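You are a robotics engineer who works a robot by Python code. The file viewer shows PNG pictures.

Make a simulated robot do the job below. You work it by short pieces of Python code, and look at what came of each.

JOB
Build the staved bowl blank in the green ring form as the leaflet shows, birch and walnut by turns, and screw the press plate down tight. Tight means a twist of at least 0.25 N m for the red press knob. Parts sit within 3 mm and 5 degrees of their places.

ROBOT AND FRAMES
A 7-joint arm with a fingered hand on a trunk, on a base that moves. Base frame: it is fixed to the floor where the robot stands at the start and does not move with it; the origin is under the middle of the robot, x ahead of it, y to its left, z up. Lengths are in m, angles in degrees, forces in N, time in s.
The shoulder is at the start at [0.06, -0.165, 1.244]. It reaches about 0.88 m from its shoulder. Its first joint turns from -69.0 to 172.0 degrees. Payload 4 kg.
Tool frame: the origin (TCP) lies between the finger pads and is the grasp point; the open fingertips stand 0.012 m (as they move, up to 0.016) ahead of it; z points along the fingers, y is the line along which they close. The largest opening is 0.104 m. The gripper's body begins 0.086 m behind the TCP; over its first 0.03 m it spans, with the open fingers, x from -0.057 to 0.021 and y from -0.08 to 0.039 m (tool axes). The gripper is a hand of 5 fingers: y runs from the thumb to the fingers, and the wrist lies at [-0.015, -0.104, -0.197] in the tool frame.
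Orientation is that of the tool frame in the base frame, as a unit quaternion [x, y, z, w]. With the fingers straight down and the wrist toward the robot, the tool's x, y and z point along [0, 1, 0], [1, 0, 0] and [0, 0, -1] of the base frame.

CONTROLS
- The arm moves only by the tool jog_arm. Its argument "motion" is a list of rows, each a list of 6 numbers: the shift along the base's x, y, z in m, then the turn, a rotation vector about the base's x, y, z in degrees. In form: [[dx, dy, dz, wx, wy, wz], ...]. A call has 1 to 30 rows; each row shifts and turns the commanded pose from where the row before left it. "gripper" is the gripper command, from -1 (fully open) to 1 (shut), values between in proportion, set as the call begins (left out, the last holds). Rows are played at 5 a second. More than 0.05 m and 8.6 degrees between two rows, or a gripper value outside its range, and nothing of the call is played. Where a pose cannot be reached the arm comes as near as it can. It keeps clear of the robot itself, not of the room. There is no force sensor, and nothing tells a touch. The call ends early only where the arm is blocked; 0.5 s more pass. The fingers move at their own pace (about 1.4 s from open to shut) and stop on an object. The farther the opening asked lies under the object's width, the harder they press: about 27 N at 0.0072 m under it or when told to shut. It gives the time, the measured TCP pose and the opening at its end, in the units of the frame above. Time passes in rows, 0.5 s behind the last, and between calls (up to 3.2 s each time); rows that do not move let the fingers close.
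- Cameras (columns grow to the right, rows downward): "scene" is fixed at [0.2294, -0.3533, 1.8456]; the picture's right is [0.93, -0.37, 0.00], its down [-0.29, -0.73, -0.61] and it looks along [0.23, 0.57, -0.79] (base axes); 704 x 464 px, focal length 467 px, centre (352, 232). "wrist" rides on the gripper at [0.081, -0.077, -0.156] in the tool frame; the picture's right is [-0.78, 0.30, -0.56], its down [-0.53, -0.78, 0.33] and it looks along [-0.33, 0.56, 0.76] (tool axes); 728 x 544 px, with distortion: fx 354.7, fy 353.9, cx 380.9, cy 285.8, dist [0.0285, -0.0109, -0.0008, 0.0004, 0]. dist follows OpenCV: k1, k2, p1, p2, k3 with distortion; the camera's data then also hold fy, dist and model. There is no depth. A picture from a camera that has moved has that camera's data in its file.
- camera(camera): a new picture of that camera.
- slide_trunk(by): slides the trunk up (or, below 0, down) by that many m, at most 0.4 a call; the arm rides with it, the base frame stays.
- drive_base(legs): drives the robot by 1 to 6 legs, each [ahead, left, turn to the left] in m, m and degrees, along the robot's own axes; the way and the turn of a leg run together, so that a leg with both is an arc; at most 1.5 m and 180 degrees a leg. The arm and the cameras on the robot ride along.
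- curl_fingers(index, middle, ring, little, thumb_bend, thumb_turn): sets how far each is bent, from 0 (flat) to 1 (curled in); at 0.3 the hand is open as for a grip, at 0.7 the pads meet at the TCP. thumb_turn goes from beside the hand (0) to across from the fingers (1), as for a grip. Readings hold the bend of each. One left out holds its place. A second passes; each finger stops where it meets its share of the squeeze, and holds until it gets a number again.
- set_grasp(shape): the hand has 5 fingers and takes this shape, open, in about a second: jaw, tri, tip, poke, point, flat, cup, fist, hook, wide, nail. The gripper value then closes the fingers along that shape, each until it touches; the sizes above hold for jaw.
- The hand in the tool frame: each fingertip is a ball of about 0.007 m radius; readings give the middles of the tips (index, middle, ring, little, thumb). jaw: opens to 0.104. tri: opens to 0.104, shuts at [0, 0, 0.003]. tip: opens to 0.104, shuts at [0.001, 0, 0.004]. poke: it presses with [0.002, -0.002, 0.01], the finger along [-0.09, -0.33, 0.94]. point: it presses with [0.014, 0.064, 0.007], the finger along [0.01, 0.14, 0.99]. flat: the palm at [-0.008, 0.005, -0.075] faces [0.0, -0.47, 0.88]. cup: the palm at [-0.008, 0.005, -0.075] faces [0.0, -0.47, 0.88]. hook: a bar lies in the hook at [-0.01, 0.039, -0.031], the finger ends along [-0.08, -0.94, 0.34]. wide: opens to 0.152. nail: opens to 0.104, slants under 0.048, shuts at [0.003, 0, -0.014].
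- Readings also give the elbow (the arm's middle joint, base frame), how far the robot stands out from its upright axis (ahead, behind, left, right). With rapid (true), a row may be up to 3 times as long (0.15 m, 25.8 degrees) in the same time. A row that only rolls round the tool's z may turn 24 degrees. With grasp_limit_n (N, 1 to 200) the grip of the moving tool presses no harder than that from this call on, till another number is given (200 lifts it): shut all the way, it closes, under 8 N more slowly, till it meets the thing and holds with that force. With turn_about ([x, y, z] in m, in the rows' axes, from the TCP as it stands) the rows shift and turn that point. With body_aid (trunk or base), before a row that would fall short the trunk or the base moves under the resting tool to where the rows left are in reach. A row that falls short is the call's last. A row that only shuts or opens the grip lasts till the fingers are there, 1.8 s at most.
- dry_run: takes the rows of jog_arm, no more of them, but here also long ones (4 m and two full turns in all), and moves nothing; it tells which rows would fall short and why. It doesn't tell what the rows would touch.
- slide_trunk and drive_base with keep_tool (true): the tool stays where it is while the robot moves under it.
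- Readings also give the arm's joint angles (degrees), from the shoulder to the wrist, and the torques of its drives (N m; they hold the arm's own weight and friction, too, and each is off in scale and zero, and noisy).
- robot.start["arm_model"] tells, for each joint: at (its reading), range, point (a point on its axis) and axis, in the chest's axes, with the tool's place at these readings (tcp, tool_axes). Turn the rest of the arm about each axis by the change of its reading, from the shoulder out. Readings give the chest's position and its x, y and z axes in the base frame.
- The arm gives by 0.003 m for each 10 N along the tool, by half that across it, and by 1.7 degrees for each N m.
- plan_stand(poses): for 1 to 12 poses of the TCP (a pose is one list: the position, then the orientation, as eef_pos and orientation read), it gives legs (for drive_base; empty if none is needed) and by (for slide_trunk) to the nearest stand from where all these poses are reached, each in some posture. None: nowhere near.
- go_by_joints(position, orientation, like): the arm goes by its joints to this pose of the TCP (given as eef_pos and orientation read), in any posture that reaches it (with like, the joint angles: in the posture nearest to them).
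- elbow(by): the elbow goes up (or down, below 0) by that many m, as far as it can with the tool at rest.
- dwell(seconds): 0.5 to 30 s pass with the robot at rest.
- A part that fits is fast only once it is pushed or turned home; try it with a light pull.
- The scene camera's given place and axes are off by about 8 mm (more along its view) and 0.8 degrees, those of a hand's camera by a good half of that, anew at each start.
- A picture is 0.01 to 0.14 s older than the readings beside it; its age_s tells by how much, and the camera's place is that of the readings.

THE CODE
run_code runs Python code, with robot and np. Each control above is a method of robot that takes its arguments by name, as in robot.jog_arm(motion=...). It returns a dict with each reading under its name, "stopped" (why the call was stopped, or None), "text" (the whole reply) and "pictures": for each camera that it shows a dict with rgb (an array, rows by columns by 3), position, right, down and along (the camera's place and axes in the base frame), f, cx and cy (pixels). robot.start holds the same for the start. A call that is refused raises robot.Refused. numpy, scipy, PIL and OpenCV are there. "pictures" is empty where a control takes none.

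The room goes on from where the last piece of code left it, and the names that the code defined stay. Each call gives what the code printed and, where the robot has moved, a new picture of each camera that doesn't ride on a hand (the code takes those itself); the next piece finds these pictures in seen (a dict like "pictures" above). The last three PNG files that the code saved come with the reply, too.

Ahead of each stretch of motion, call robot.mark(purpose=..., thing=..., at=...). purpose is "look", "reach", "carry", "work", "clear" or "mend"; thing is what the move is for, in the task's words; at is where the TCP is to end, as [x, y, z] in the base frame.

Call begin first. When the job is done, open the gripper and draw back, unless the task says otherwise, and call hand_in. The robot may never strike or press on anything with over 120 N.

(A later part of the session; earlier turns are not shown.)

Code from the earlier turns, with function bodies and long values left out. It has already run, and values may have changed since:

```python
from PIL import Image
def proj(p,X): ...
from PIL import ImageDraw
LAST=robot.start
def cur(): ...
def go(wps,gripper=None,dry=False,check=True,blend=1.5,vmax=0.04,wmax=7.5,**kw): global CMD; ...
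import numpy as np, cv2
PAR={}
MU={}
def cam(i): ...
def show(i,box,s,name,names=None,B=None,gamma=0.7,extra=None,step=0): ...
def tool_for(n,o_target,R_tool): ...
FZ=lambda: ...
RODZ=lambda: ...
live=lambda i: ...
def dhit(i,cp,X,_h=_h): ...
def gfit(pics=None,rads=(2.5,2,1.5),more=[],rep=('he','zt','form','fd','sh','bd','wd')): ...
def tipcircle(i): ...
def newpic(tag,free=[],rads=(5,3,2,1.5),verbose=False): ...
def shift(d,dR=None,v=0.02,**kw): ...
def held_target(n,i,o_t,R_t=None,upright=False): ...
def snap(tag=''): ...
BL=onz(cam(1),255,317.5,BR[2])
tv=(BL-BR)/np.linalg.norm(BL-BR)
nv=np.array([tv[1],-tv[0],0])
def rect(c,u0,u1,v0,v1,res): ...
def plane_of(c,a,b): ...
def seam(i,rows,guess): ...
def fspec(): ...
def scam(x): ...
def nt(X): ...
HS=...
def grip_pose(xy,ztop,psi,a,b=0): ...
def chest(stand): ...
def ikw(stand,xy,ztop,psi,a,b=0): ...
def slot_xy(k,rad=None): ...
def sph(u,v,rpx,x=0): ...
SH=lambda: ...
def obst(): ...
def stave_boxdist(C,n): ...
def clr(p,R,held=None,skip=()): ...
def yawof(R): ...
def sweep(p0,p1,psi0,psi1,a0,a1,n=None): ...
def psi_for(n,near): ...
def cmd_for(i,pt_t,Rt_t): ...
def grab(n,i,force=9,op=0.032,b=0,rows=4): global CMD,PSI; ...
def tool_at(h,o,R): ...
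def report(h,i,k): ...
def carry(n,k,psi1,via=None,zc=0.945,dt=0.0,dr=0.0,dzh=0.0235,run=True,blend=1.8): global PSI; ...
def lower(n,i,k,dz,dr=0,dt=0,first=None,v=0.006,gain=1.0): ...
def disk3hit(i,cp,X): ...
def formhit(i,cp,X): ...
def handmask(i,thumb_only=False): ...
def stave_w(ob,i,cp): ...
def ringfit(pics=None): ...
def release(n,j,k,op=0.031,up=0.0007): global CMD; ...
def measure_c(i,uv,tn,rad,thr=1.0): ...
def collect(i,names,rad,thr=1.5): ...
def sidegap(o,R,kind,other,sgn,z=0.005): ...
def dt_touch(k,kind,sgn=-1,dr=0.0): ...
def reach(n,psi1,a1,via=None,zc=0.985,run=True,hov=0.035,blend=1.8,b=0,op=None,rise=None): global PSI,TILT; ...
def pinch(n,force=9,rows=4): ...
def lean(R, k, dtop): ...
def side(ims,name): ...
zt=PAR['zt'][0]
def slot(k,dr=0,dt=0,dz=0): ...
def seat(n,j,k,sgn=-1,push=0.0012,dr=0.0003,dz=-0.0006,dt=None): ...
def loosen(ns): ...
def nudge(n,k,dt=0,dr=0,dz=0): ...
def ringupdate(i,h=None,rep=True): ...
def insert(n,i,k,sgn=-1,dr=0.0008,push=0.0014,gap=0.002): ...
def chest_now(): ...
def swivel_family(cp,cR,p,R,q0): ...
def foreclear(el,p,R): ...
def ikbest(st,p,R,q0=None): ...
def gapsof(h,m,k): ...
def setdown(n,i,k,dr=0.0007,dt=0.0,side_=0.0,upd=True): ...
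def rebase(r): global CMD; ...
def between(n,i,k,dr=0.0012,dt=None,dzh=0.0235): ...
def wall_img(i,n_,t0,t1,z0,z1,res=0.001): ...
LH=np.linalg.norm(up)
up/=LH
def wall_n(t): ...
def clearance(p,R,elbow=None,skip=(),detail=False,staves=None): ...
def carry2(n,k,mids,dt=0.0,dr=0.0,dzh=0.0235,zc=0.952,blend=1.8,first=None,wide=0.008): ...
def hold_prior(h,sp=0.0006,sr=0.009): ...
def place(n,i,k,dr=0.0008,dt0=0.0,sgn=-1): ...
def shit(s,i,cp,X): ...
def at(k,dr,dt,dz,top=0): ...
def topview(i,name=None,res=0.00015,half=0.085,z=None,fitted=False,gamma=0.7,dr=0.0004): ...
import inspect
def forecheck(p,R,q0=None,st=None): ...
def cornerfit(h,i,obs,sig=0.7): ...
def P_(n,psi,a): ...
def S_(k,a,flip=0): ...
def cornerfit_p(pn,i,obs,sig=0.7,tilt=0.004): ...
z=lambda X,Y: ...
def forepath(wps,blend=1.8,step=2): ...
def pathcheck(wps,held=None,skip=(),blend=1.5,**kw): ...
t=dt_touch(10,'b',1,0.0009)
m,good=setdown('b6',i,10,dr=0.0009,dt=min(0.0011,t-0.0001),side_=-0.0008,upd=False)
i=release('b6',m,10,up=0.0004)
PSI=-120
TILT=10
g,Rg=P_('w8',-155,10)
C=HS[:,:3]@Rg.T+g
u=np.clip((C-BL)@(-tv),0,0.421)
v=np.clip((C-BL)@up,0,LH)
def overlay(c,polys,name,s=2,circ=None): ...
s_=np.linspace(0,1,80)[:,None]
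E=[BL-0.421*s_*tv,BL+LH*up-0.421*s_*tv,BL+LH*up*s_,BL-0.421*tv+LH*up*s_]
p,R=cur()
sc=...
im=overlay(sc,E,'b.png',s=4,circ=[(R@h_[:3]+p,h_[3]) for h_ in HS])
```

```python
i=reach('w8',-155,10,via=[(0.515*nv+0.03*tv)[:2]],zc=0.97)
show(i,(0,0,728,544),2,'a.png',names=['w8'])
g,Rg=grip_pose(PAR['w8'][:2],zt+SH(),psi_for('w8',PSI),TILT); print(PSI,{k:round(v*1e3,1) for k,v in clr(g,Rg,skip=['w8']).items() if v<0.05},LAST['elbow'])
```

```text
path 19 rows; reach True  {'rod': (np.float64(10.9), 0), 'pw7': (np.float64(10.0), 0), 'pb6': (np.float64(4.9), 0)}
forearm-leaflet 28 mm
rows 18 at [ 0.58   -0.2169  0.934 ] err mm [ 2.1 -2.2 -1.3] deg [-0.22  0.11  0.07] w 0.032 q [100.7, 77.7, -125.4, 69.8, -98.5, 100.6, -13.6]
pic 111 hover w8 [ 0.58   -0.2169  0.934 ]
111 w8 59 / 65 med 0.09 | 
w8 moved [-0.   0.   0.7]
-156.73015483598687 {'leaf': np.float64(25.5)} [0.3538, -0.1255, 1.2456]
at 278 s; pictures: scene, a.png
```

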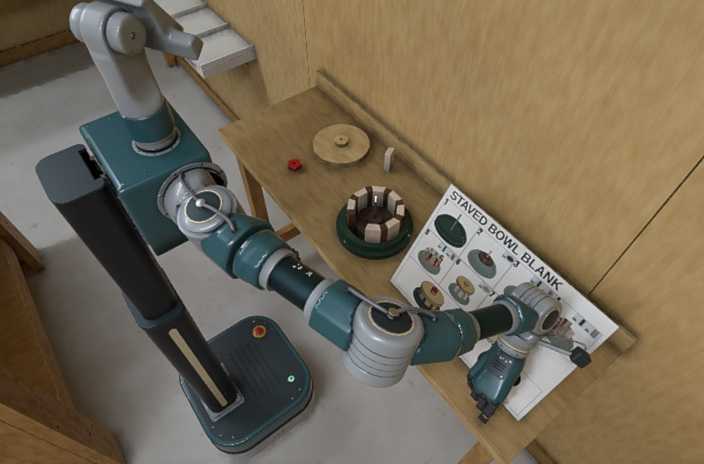

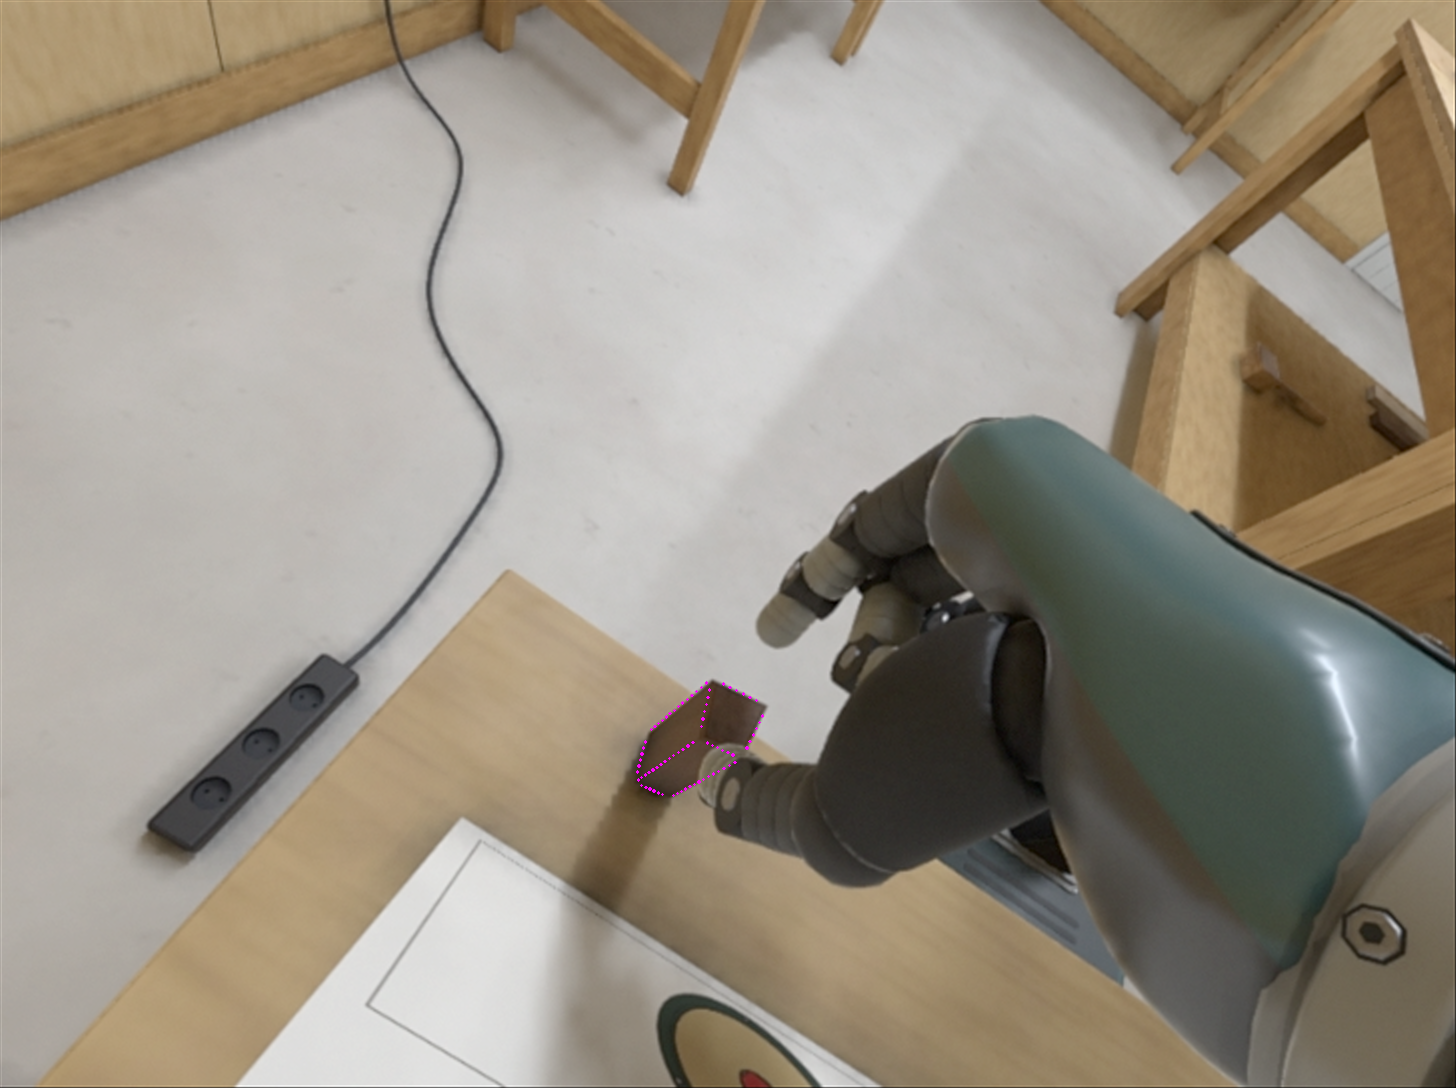

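```python
j=grab('w8',i); k_=pinch('w8',force=10); show(k_,(270,260,480,460),4,'b.png',names=['hw8'])
i=carry2('w8',9,mids=[(0.515,0.02,0.8)],dt=-0.002,dr=0.0005,wide=-0.007,zc=0.945,first=[(cur()[0]+[0,0,0.06]+0.03*tv,cur()[1],0.035)])
if i is not None:
    PSI=-142.5; TILT=10; ringupdate(i,'hw8'); report('hw8',i,9); print(gapsof('hw8',i,9)); show(i,(220,230,480,460),4,'a.png',names=['hw8','pb6','pw7'])
```

```text
rows 5 at [ 0.5792 -0.2136  0.9004] err mm [ 1.7 -0.6 -0.3] deg [ 0.23  0.21 -0.04] w 0.032 q [95.5, 75.9, -125.8, 68.2, -96.1, 95.2, -13.0]
pic 112 at w8 [ 0.5792 -0.2136  0.9004]
grip error mm (tool) [0.9 0.2 1.8] [0.0001, 0.0234, 0.0043] [-0.0002, -0.0239, 0.0035]
t 282.4 w 0.0142 tips [0.0008, 0.0124, 0.0036] [-0.0004, -0.0162, 0.0025] bend [0.65, 1.0, 1.0, 1.0, 0.64, 1.0]
pic 113 pinch w8 [ 0.5792 -0.2136  0.9003]
113 hw8 57 / 65 med 0.30 | 
moved mm [ 0.62  1.   -0.15] deg [ 0.17 -0.65  0.52]
path 20 rows; reach True  {'pb6': (np.float64(11.5), 19), 'h-pb6': (np.float64(3.7), 19), 'h-ring': (np.float64(5.3), 19)}
forearm-leaflet 31 mm
rows 20 at [0.5108 0.2898 0.9437] err mm [ 0.8 -1.9  0.9] deg [ 0.01  0.05 -0.25] w 0.0131 q [94.5, 29.5, -114.8, 99.7, -67.4, 98.8, 49.8]
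pic 114 over slot 9 [0.5108 0.2898 0.9437]
hw8 slot 9: foot rad 2.68 tan -1.78 z 24.69 | top rad 1.98 tan -1.39 | yaw -2.16
in hand change [ -0.1   0.5   0.  -10.5  -4.3   0.4]
ring (rad,tan,yaw): 0:(1.9,1.6,-1.1) 1:(1.8,-0.8,0.3) 2:(2.0,0.1,-0.6) 3:(1.4,-2.4,2.0) 4:(0.7,-0.8,-0.1) 5:(2.1,-0.5,0.8) 6:(1.3,-1.9,-0.5) 7:(0.5,-1.4,0.8) 10:(1.6,0.9,-0.5) 11:(0.9,1.7,-0.5) 12:(0.7,1.9,-2.4) 13:(1.3,0.7,-0.9) 14:(1.7,-0.1,0.4) 15:(1.6,1.3,-0.4) disk [-1.  -0.2]
hw8 slot 9: foot rad 2.67 tan -1.94 z 24.71 | top rad 2.01 tan -1.47 | yaw -2.11
{1: [np.float64(3.6), np.float64(3.2)]}
at 287 s; pictures: scene, b.png, a.png
```

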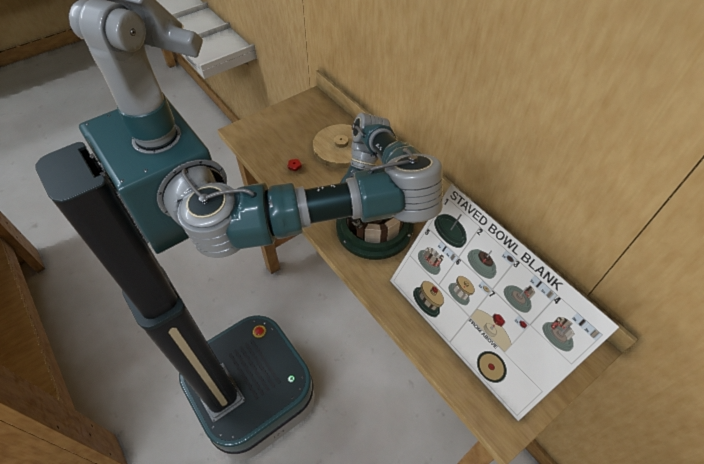

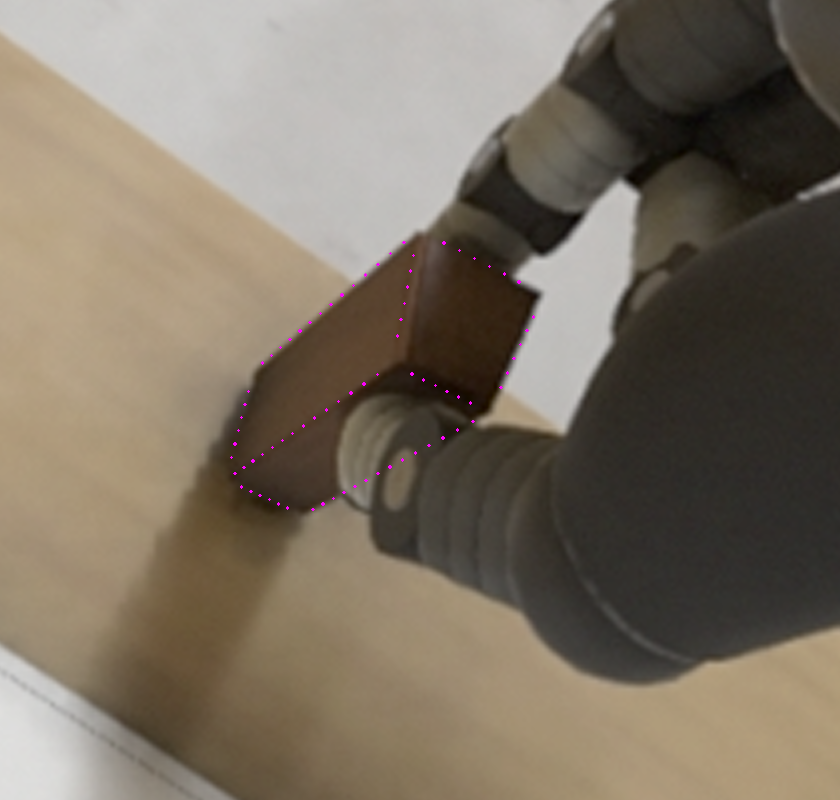

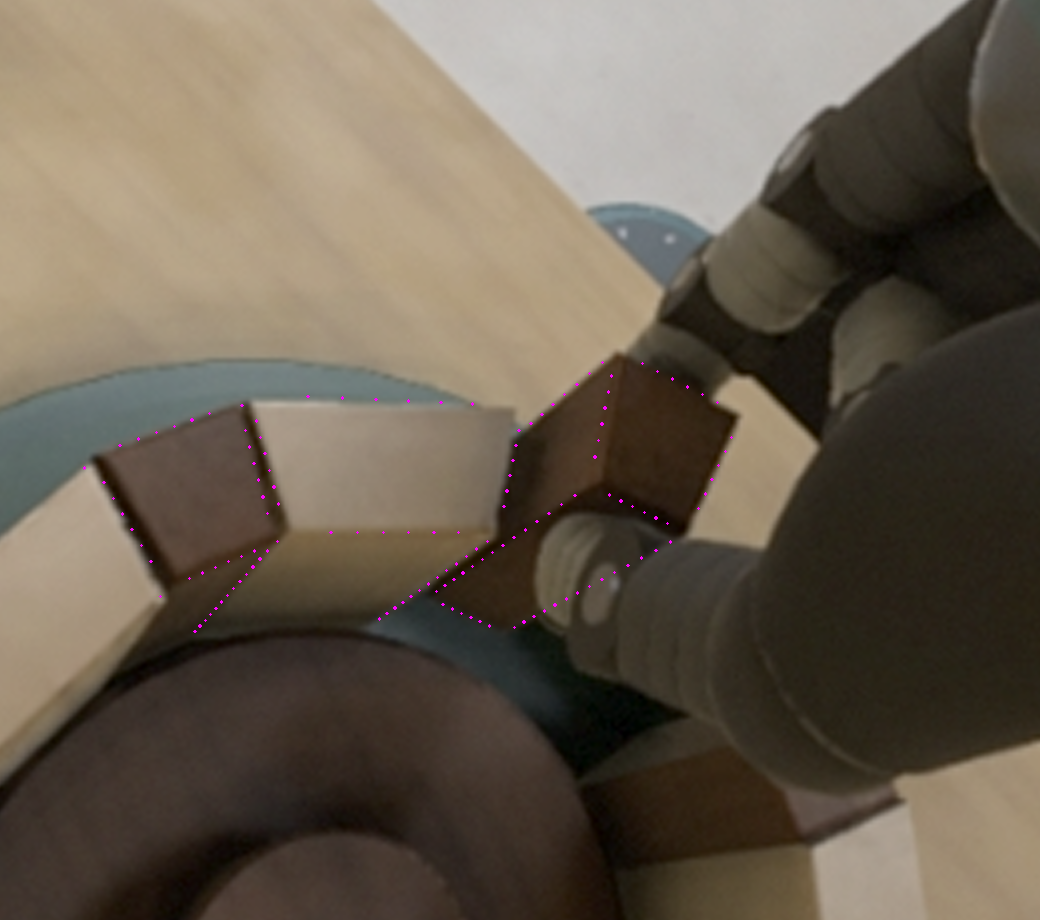

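```python
hold_prior('hw8',0.001,0.015); t=dt_touch(9,'w',1,0.0008); print(t)
m,good=setdown('w8',i,9,dr=0.0008,dt=min(0.0009,t-0.0001),side_=-0.0012,upd=False)
show(m,(300,280,460,440),6,'a.png',names=['hw8','pb6']); topview(m,'b.png'); print(good)
```

```text
0.0014207928656468458
rows 9 at [0.5143 0.2902 0.9175] err mm [ 1.8 -0.2 -0. ] deg [ 0.09  0.18 -0.24] w 0.0131 q [91.6, 28.0, -116.4, 98.2, -71.8, 96.6, 47.3]
pic 115 down 9 [0.5143 0.2902 0.9175]
hw8 slot 9: foot rad -0.41 tan 2.09 z -0.82 | top rad -0.71 tan 1.80 | yaw -0.21
pb6 slot 10: foot rad 1.87 tan 0.72 z 0.04 | top rad 1.99 tan 0.74 | yaw -0.29
in hand change [ 1.4  0.7  0.  -8.5  5.7 18.1] dtq -1.6 gaps {1: [np.float64(-0.8), np.float64(-0.6)]}
False
at 289 s; pictures: scene, a.png, b.png
```

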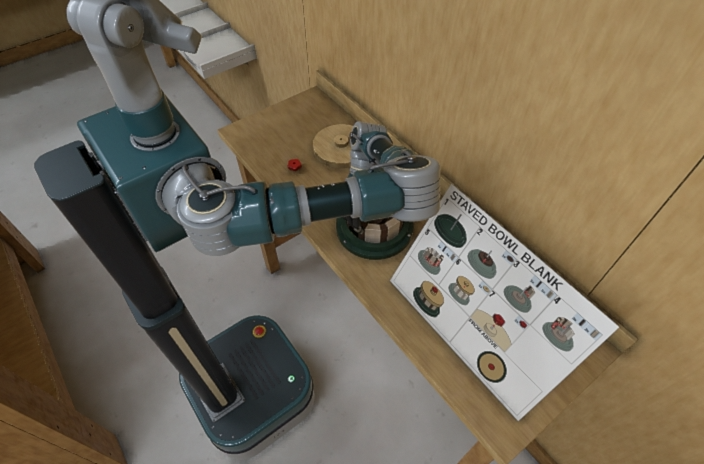

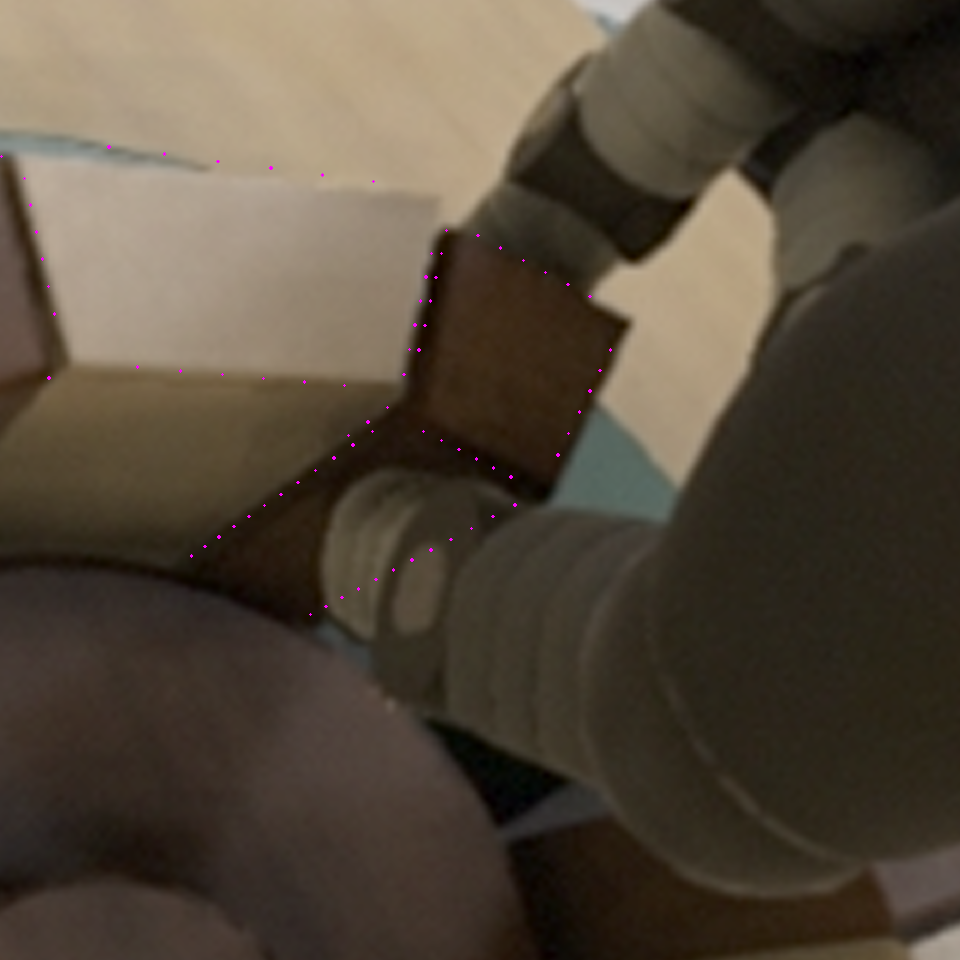

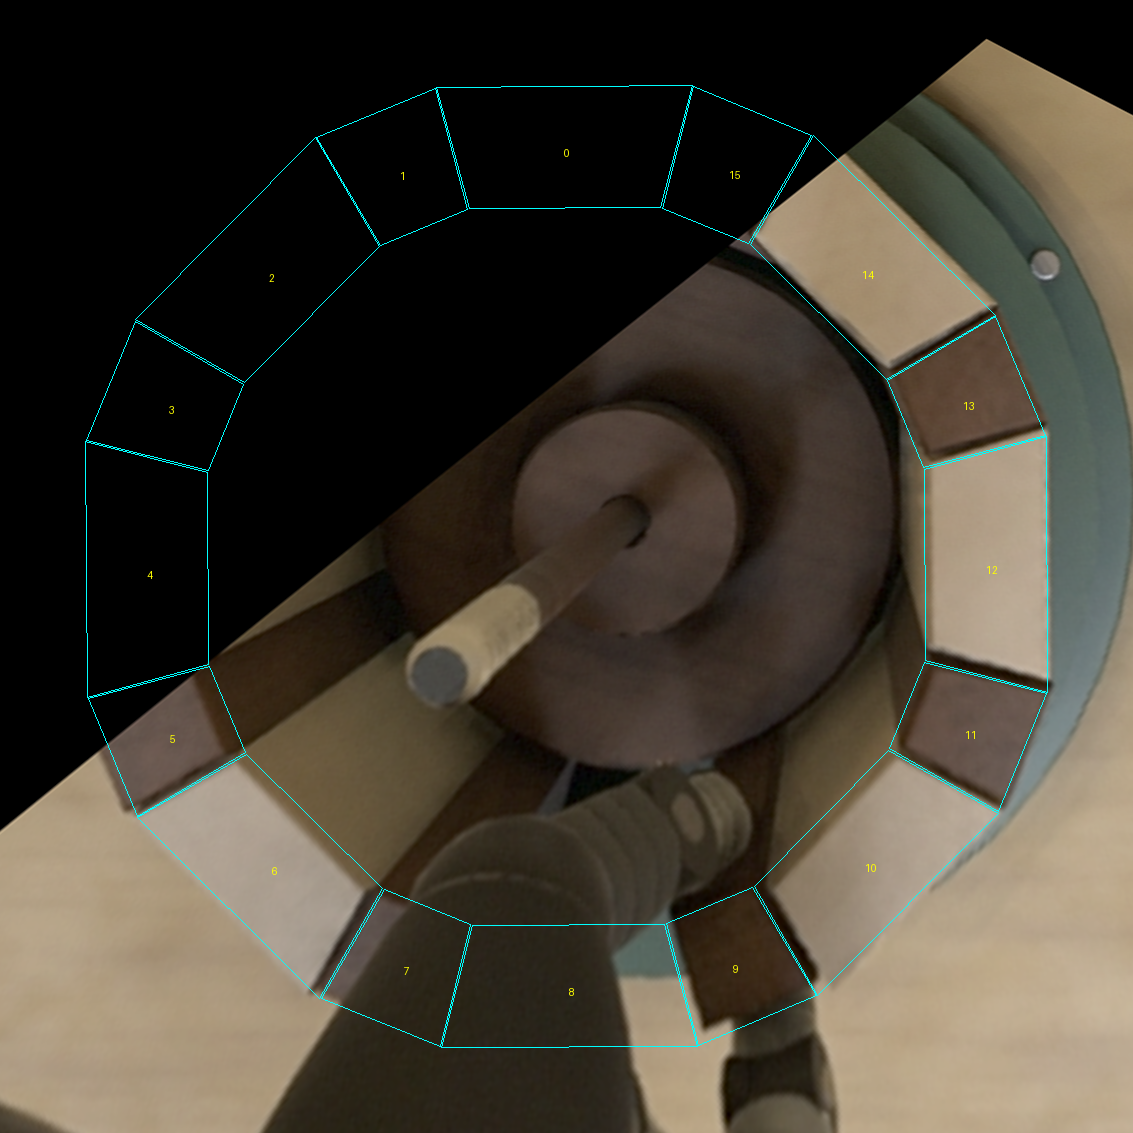

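```python
i=release('w8',m,9,up=0.0006); ringupdate(i); PSI=-142.5; TILT=10
show(i,(300,280,480,460),5,'a.png',names=['pw8','pb6','pw2']); topview(i,'b.png')
print([round(dt_touch(8,'b',s,0.0012)*1e3,2) for s in (-1,1)])
for a in (0,10):
    reach('b5',-46,a,via=[(0.64*nv+0.26*tv)[:2]],zc=1.0,run=False)
    g,Rg=P_('b5',-46,a); print(a,{k:round(v*1e3,1) for k,v in clr(g,Rg,skip=['b5']).items() if v<0.05})
    g,Rg=S_(8,a); print({k:round(v*1e3,1) for k,v in clr(g,Rg).items() if v<0.03})
```

```text
pic 116 let go 9 [0.5146 0.2899 0.9171]
pb6 slot 10: foot rad 2.13 tan 1.02 z -0.03 | top rad 2.21 tan 1.03 | yaw -0.12
pw8 slot 9: foot rad -0.64 tan 2.07 z -0.00 | top rad -0.66 tan 2.00 | yaw -3.05
w 0.0293
ring (rad,tan,yaw): 0:(1.9,1.6,-1.1) 1:(1.8,-0.8,0.3) 2:(2.0,0.1,-0.6) 3:(1.4,-2.4,2.0) 4:(0.7,-0.8,-0.2) 5:(2.3,-0.2,1.2) 6:(1.4,-1.8,-0.3) 7:(0.6,-2.0,1.0) 9:(-0.7,2.1,-5.4) 10:(2.3,1.1,-0.7) 11:(1.0,1.8,-0.6) 12:(0.7,2.1,-2.2) 13:(1.4,0.6,-0.4) 14:(1.7,0.1,0.2) 15:(1.6,1.3,-0.4) disk [-1.3  0. ]
[np.float64(-2.34), np.float64(2.03)]
path 20 rows; reach True  {'rod': (np.float64(11.7), 0), 'pb6': (np.float64(7.4), 0), 'pw8': (np.float64(3.7), 1)}
forearm-leaflet 109 mm
0 {'wall': np.float64(16.6), 'rail': np.float64(27.1)}
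{'rod': np.float64(8.5), 'pb8': np.float64(18.3), 'pw2': np.float64(9.6), 'pb6': np.float64(19.1), 'pw8': np.float64(7.2)}
path 20 rows; reach True  {'rod': (np.float64(11.7), 0), 'pb6': (np.float64(7.4), 0), 'pw8': (np.float64(3.7), 1)}
forearm-leaflet 109 mm
10 {'wall': np.float64(42.9), 'rail': np.float64(29.5)}
{'rod': np.float64(10.2), 'pb8': np.float64(16.1), 'pw2': np.float64(9.5), 'pb6': np.float64(19.2), 'pw8': np.float64(7.3)}
at 291 s; pictures: scene, a.png, b.png
```

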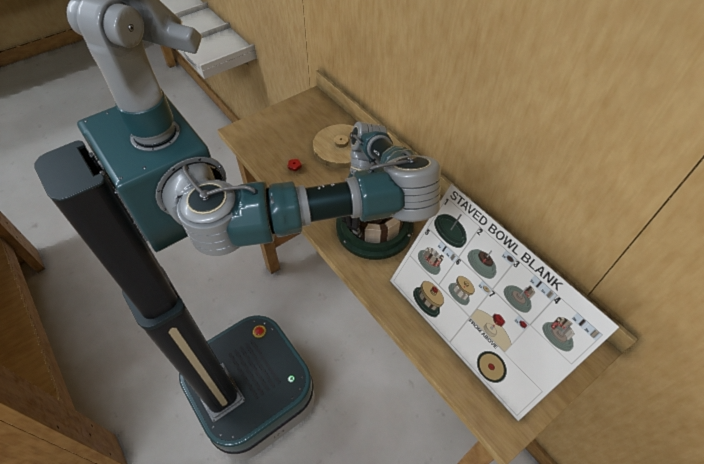

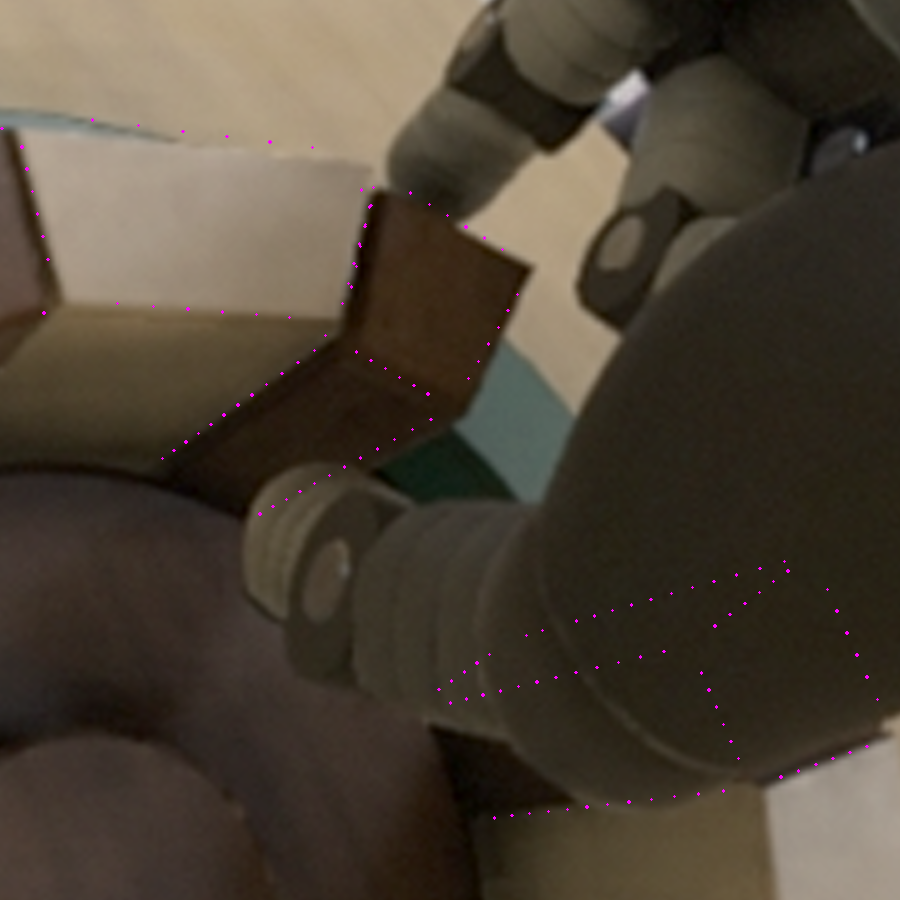

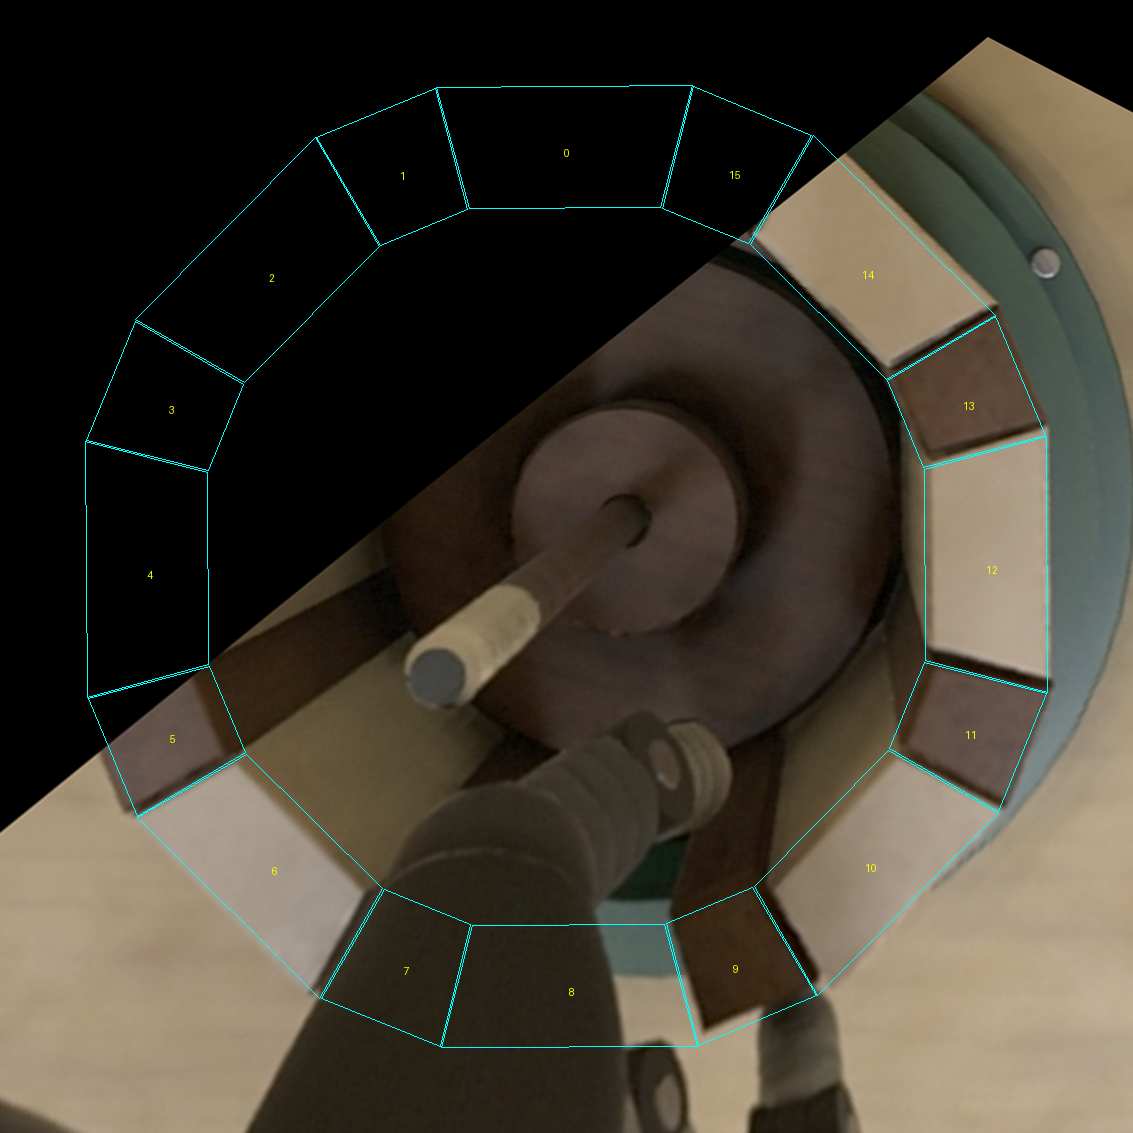

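```python
z=lambda X,Y:(300+X/5,280+Y/5)
cornerfit_p('pw8',116,[(2,1,z(378,183)),(1,1,z(534,268)),(0,1,z(467,415))])
i=reach('b5',-46,10,via=[(0.62*nv+0.245*tv)[:2]],zc=0.995)
show(i,(0,0,728,544),2,'a.png',names=['b5'])
g,Rg=grip_pose(PAR['b5'][:2],zt+SH(),psi_for('b5',PSI),TILT); print(PSI,{k:round(v*1e3,1) for k,v in clr(g,Rg,skip=['b5']).items() if v<0.05},LAST['elbow'])
```

```text
[ 0.   0.3  0.3 -0.3 -0.3 -0. ] [-1.1  1.1  0.   0.1  0.1 12.3]
path 20 rows; reach True  {'rod': (np.float64(11.7), 0), 'pb6': (np.float64(7.4), 0), 'pw8': (np.float64(3.5), 0)}
forearm-leaflet 109 mm
rows 19 at [0.696  0.5177 0.9347] err mm [ 2.1 -1.8 -0.6] deg [ 0.15  0.03 -0.12] w 0.0293 q [94.7, -0.8, -119.7, 67.7, -108.7, 82.3, -41.8]
pic 117 hover b5 [0.696  0.5177 0.9347]
117 b5 59 / 63 med 0.28 | 
b5 moved [ 0.1 -0.3 -0.1]
-45.75051588862692 {'wall': np.float64(42.7), 'rail': np.float64(29.5)} [0.5066, 0.2756, 1.2604]
at 296 s; pictures: scene, a.png
```

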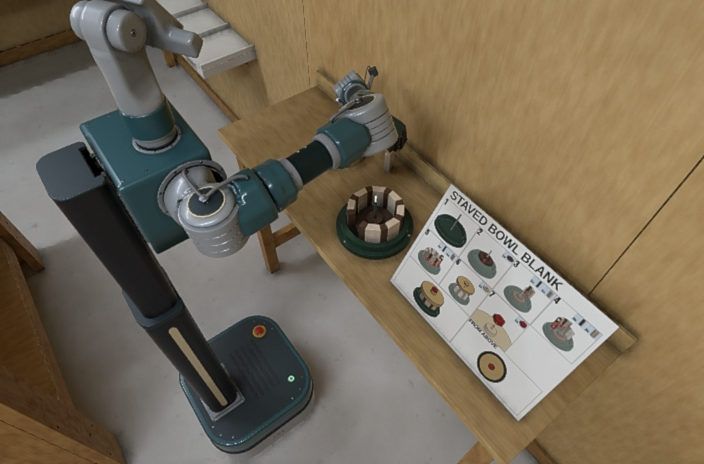

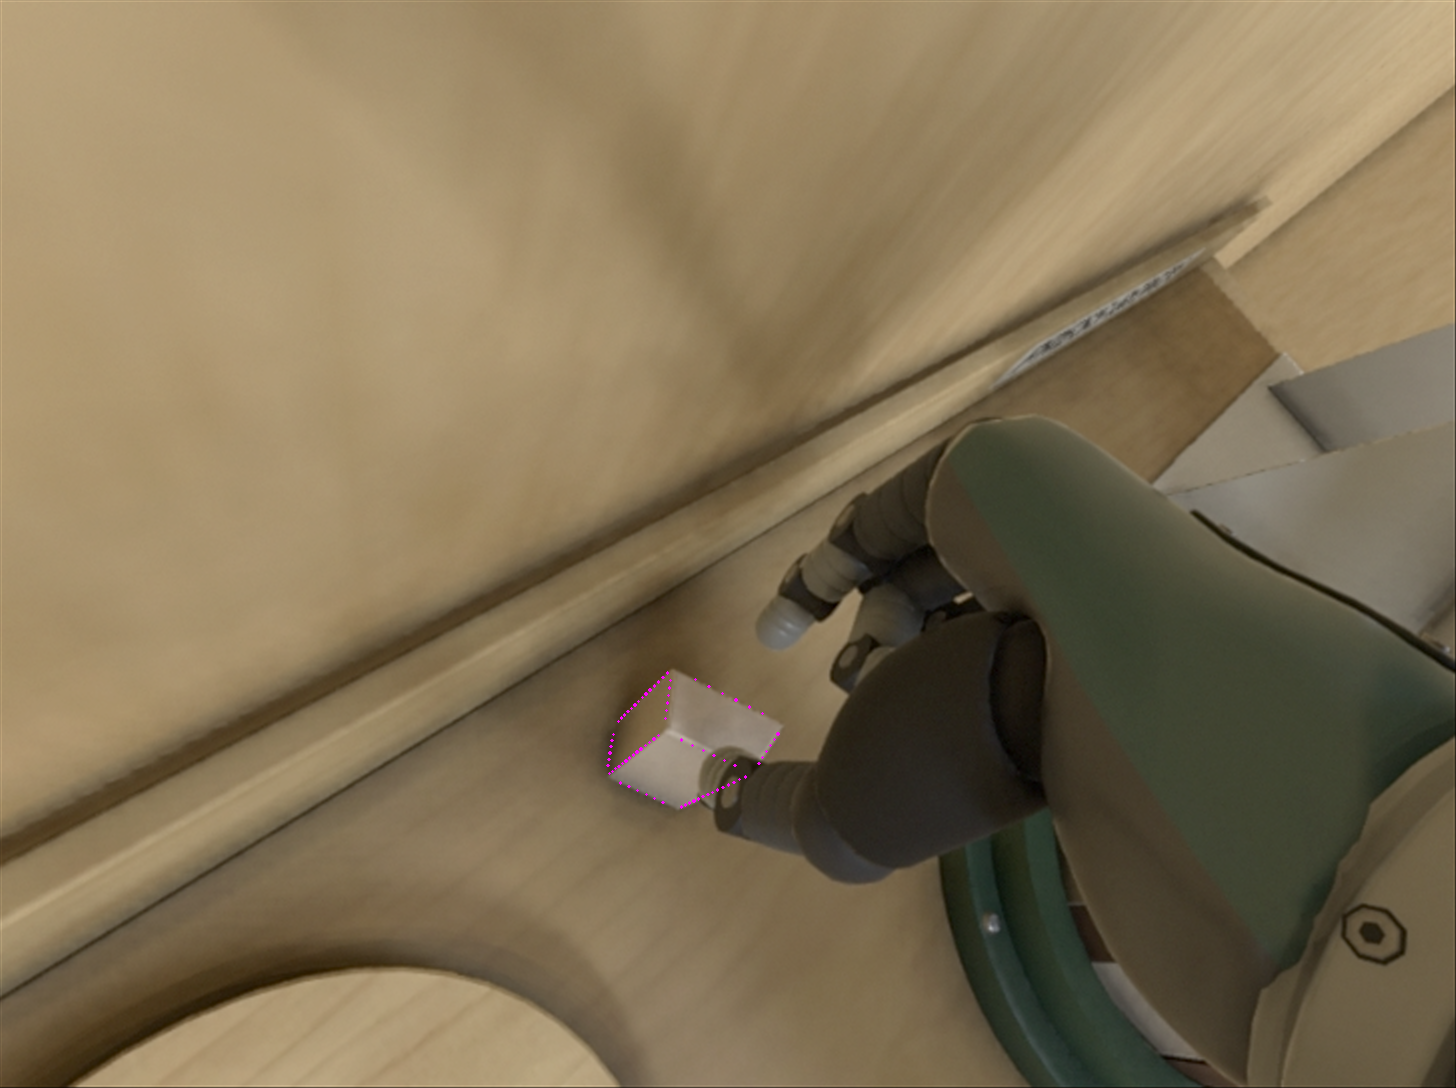

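```python
j=grab('b5',i); k_=pinch('b5',force=10); show(k_,(270,260,480,460),4,'b.png',names=['hb5'])
i=carry2('b5',8,mids=[(0.68,0.27,0.45),(0.60,0.225,0.85)],dt=0.0,dr=0.0015,dzh=0.0745,wide=0.0,zc=0.955)
if i is not None:
    PSI=-165; TILT=10; ringupdate(i,'hb5'); report('hb5',i,8); print(gapsof('hb5',i,8)); show(i,(200,230,500,500),4,'a.png',names=['hb5','pw8','pw2','pb6']); topview(i,'c.png')
```

```text
rows 5 at [0.6931 0.5205 0.8995] err mm [ 0.6 -2.  -1.3] deg [ 0.09  0.19 -0.22] w 0.0299 q [88.8, -1.4, -117.6, 64.6, -114.1, 82.4, -41.5]
pic 118 at b5 [0.6931 0.5205 0.8995]
grip error mm (tool) [0.3 1.6 0.7] [0.0, 0.0233, 0.0034] [-0.0002, -0.0239, 0.0035]
t 299.2 w 0.0093 tips [0.0015, 0.0126, 0.0053] [-0.0011, -0.0158, 0.0028] bend [0.64, 0.99, 1.0, 1.0, 0.65, 1.0]
pic 119 pinch b5 [0.6932 0.5205 0.8994]
119 hb5 53 / 56 med 0.19 | 
moved mm [-0.37  2.4   0.24] deg [ 0.72 -0.29  5.06]
path 24 rows; reach True  {'h-pw2': (np.float64(7.4), 23), 'h-pw8': (np.float64(7.2), 23)}
forearm-leaflet 120 mm
rows 24 at [0.5025 0.3118 0.9952] err mm [ 0.8 -1.2  0.8] deg [ 0.15  0.03 -0.21] w 0.0098 q [101.8, 31.1, -116.2, 97.6, -51.3, 92.6, 65.9]
pic 120 over slot 8 [0.5025 0.3118 0.9952]
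hb5 slot 8: foot rad 0.28 tan 1.24 z 76.02 | top rad 1.16 tan 0.30 | yaw -6.60
in hand change [  1.2  -1.    0.   -2.3  12.9 112.2]
ring (rad,tan,yaw): 0:(1.9,1.6,-1.1) 1:(1.8,-0.8,0.3) 2:(2.0,0.1,-0.6) 3:(1.4,-1.7,1.3) 4:(0.8,-1.2,-0.5) 5:(2.3,-0.7,1.9) 6:(1.6,-1.5,-0.4) 7:(0.8,-1.5,0.2) 9:(-1.3,1.3,-1.1) 10:(1.7,1.4,-1.1) 11:(1.2,1.9,-0.8) 12:(0.9,1.8,-1.8) 13:(1.5,0.6,-0.5) 14:(1.7,0.2,0.0) 15:(1.6,1.3,-0.4) disk [-1.   0.2]
hb5 slot 8: foot rad 0.38 tan 1.48 z 76.12 | top rad 1.31 tan 0.66 | yaw -6.51
{-1: [np.float64(2.9), np.float64(2.6)], 1: [np.float64(0.5), np.float64(1.4)]}
at 304 s; pictures: scene, b.png, a.png, c.png
```

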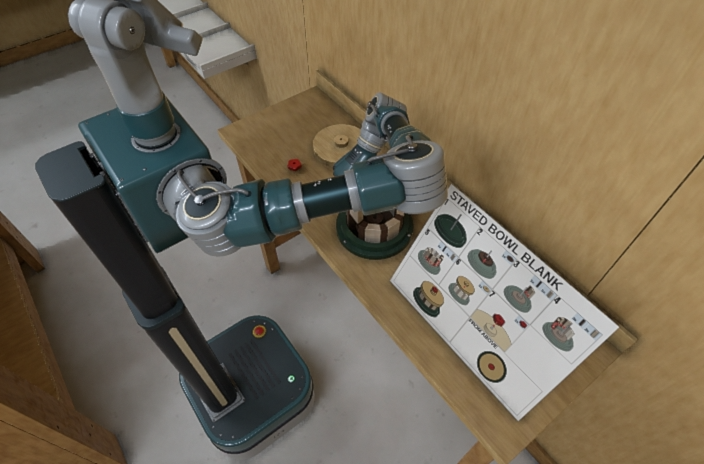

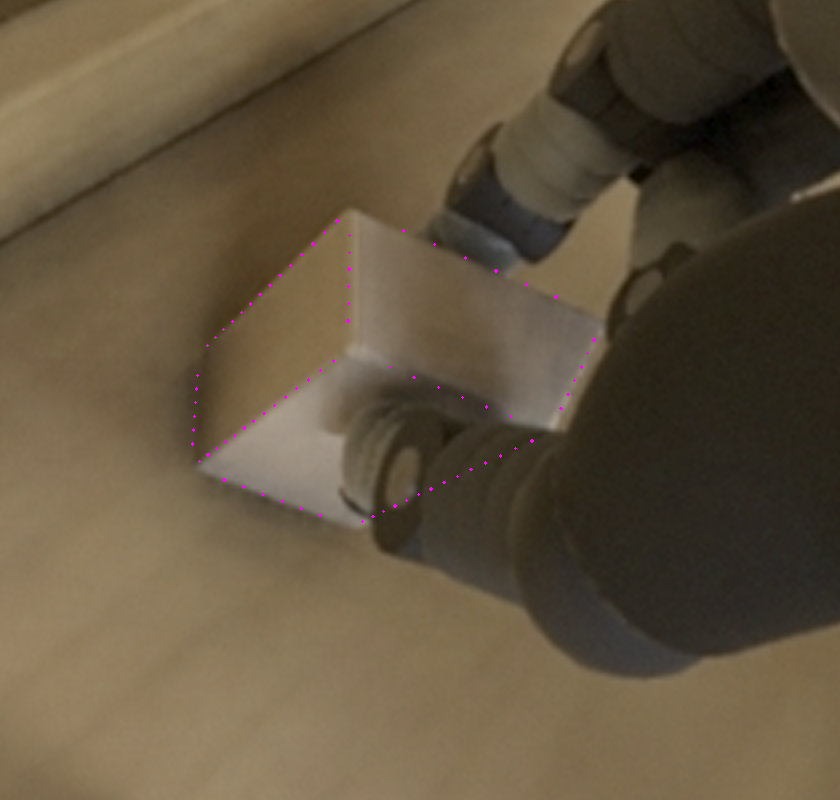

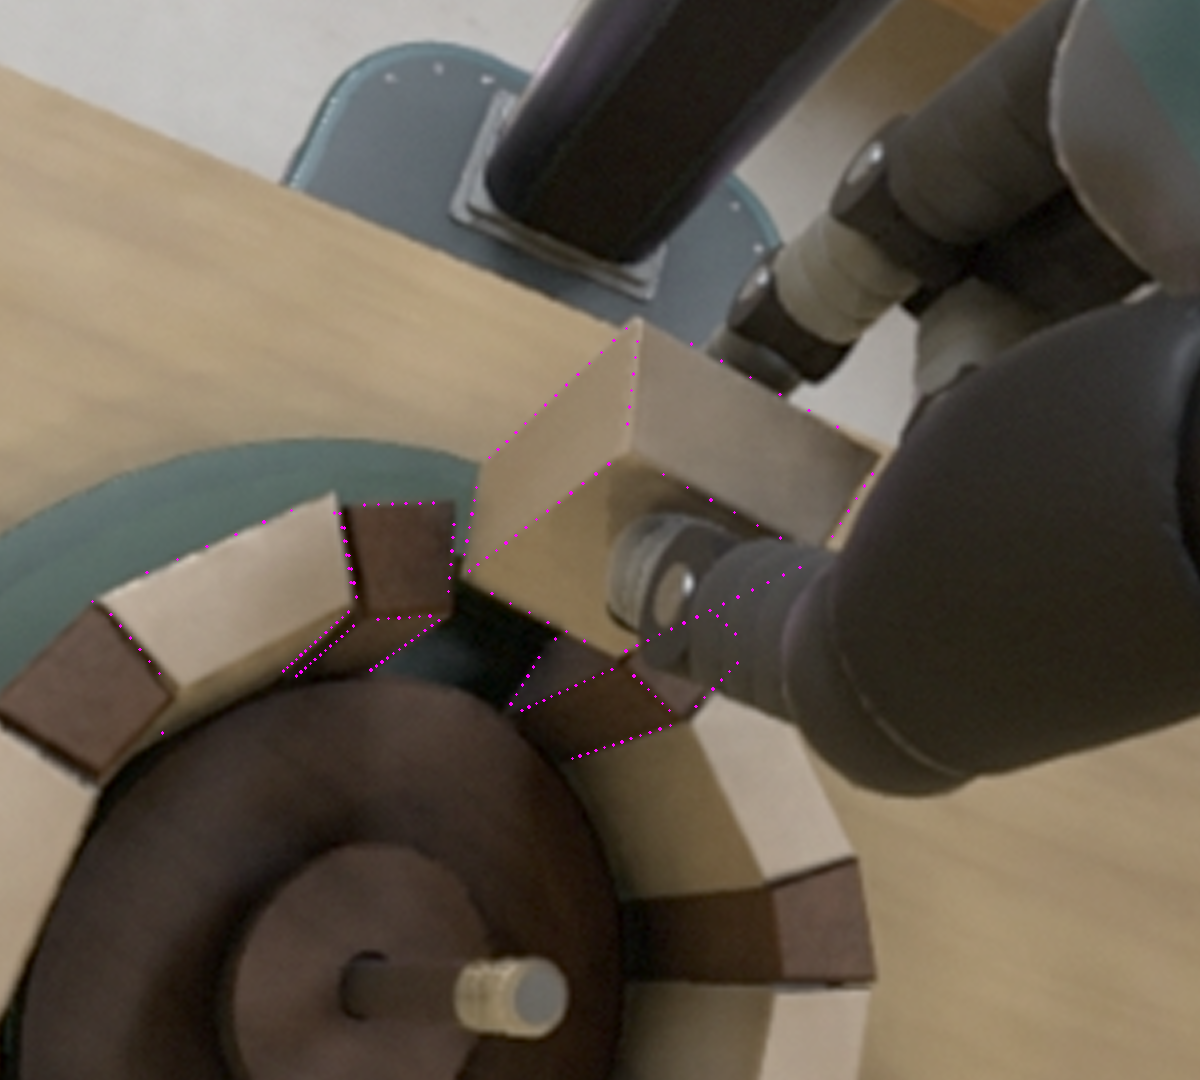

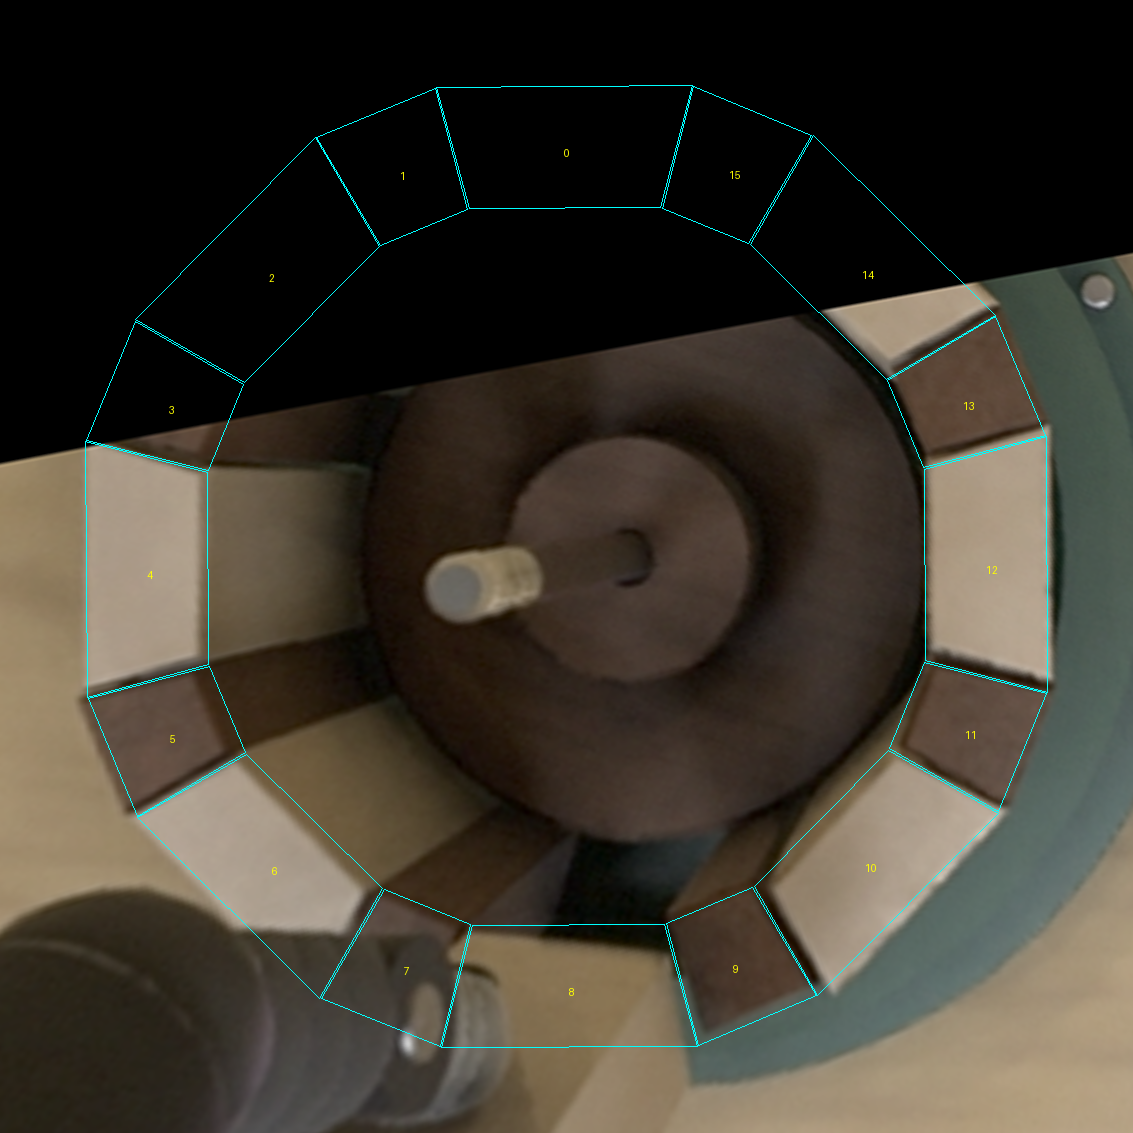

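```python
h='hb5'; hold_prior(h,0.001,0.03)
g1=[dt_touch(8,'b',s,0.005) for s in (-1,1)]; g2=[dt_touch(8,'b',s,0.0008) for s in (-1,1)]; print(np.round(np.array(g1+g2)*1e3,2))
d1=np.mean(g1); d2=np.mean(g2)
wps=[(*held_target(h,i,*slot(8,0.005,d1,0.0725)),0.003),(*held_target(h,i,*slot(8,0.005,d1,0.060)),0.005),(*held_target(h,i,*slot(8,0.005,d1,0.040)),0.009),(*held_target(h,i,*slot(8,0.002,d2,0.0245)),0.007)]
print(pathcheck(wps,held=h,blend=1.0,lim=0.01))
r=go(wps,check=False,blend=1.0)
j,sd,B=newpic('rim 8',[h]); ringupdate(j,h); report(h,j,8); print('in hand change',((PAR[h]-MU[h])*1e3).round(1),'gaps',gapsof(h,j,8))
show(j,(200,230,500,500),4,'a.png',names=['hb5','pw8','pw2','pb6'])
```

```text
[-2.75  2.2  -1.84  1.33]
path 10 rows; reach True  {'h-pw2': (np.float64(1.8), 9), 'h-pw8': (np.float64(2.2), 9), 'h-ring': (np.float64(4.7), 9)}
forearm-leaflet 100 mm
(np.True_, np.float64(0.0017978201562125053))
rows 10 at [0.5025 0.3132 0.9415] err mm [ 2.  -0.4 -1.4] deg [-0.03 -0.25 -0.42] w 0.0103 q [96.0, 28.4, -117.8, 95.3, -57.0, 90.6, 60.3]
pic 121 rim 8 [0.5025 0.3132 0.9415]
ring (rad,tan,yaw): 0:(1.9,1.6,-1.1) 1:(1.8,-0.8,0.3) 2:(2.0,0.1,-0.6) 3:(1.4,-1.7,1.3) 4:(0.8,-0.7,-1.5) 5:(2.3,-0.9,1.8) 6:(1.6,-1.5,0.0) 7:(0.7,-1.6,0.2) 9:(-1.2,1.8,-2.3) 10:(1.7,1.1,-1.0) 11:(1.2,1.8,-0.5) 12:(0.6,2.0,-1.8) 13:(1.5,0.8,-0.2) 14:(1.8,0.5,-0.2) 15:(1.6,1.3,-0.4) disk [-1.1  0.2]
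hb5 slot 8: foot rad 1.31 tan -0.15 z 22.93 | top rad 1.94 tan -0.51 | yaw 1.60
in hand change [ -0.4  -0.    0.    7.8   2.8 -32.5] gaps {-1: [np.float64(2.1), np.float64(2.0)], 1: [np.float64(2.1), np.float64(2.6)]}
at 307 s; pictures: scene, a.png
```

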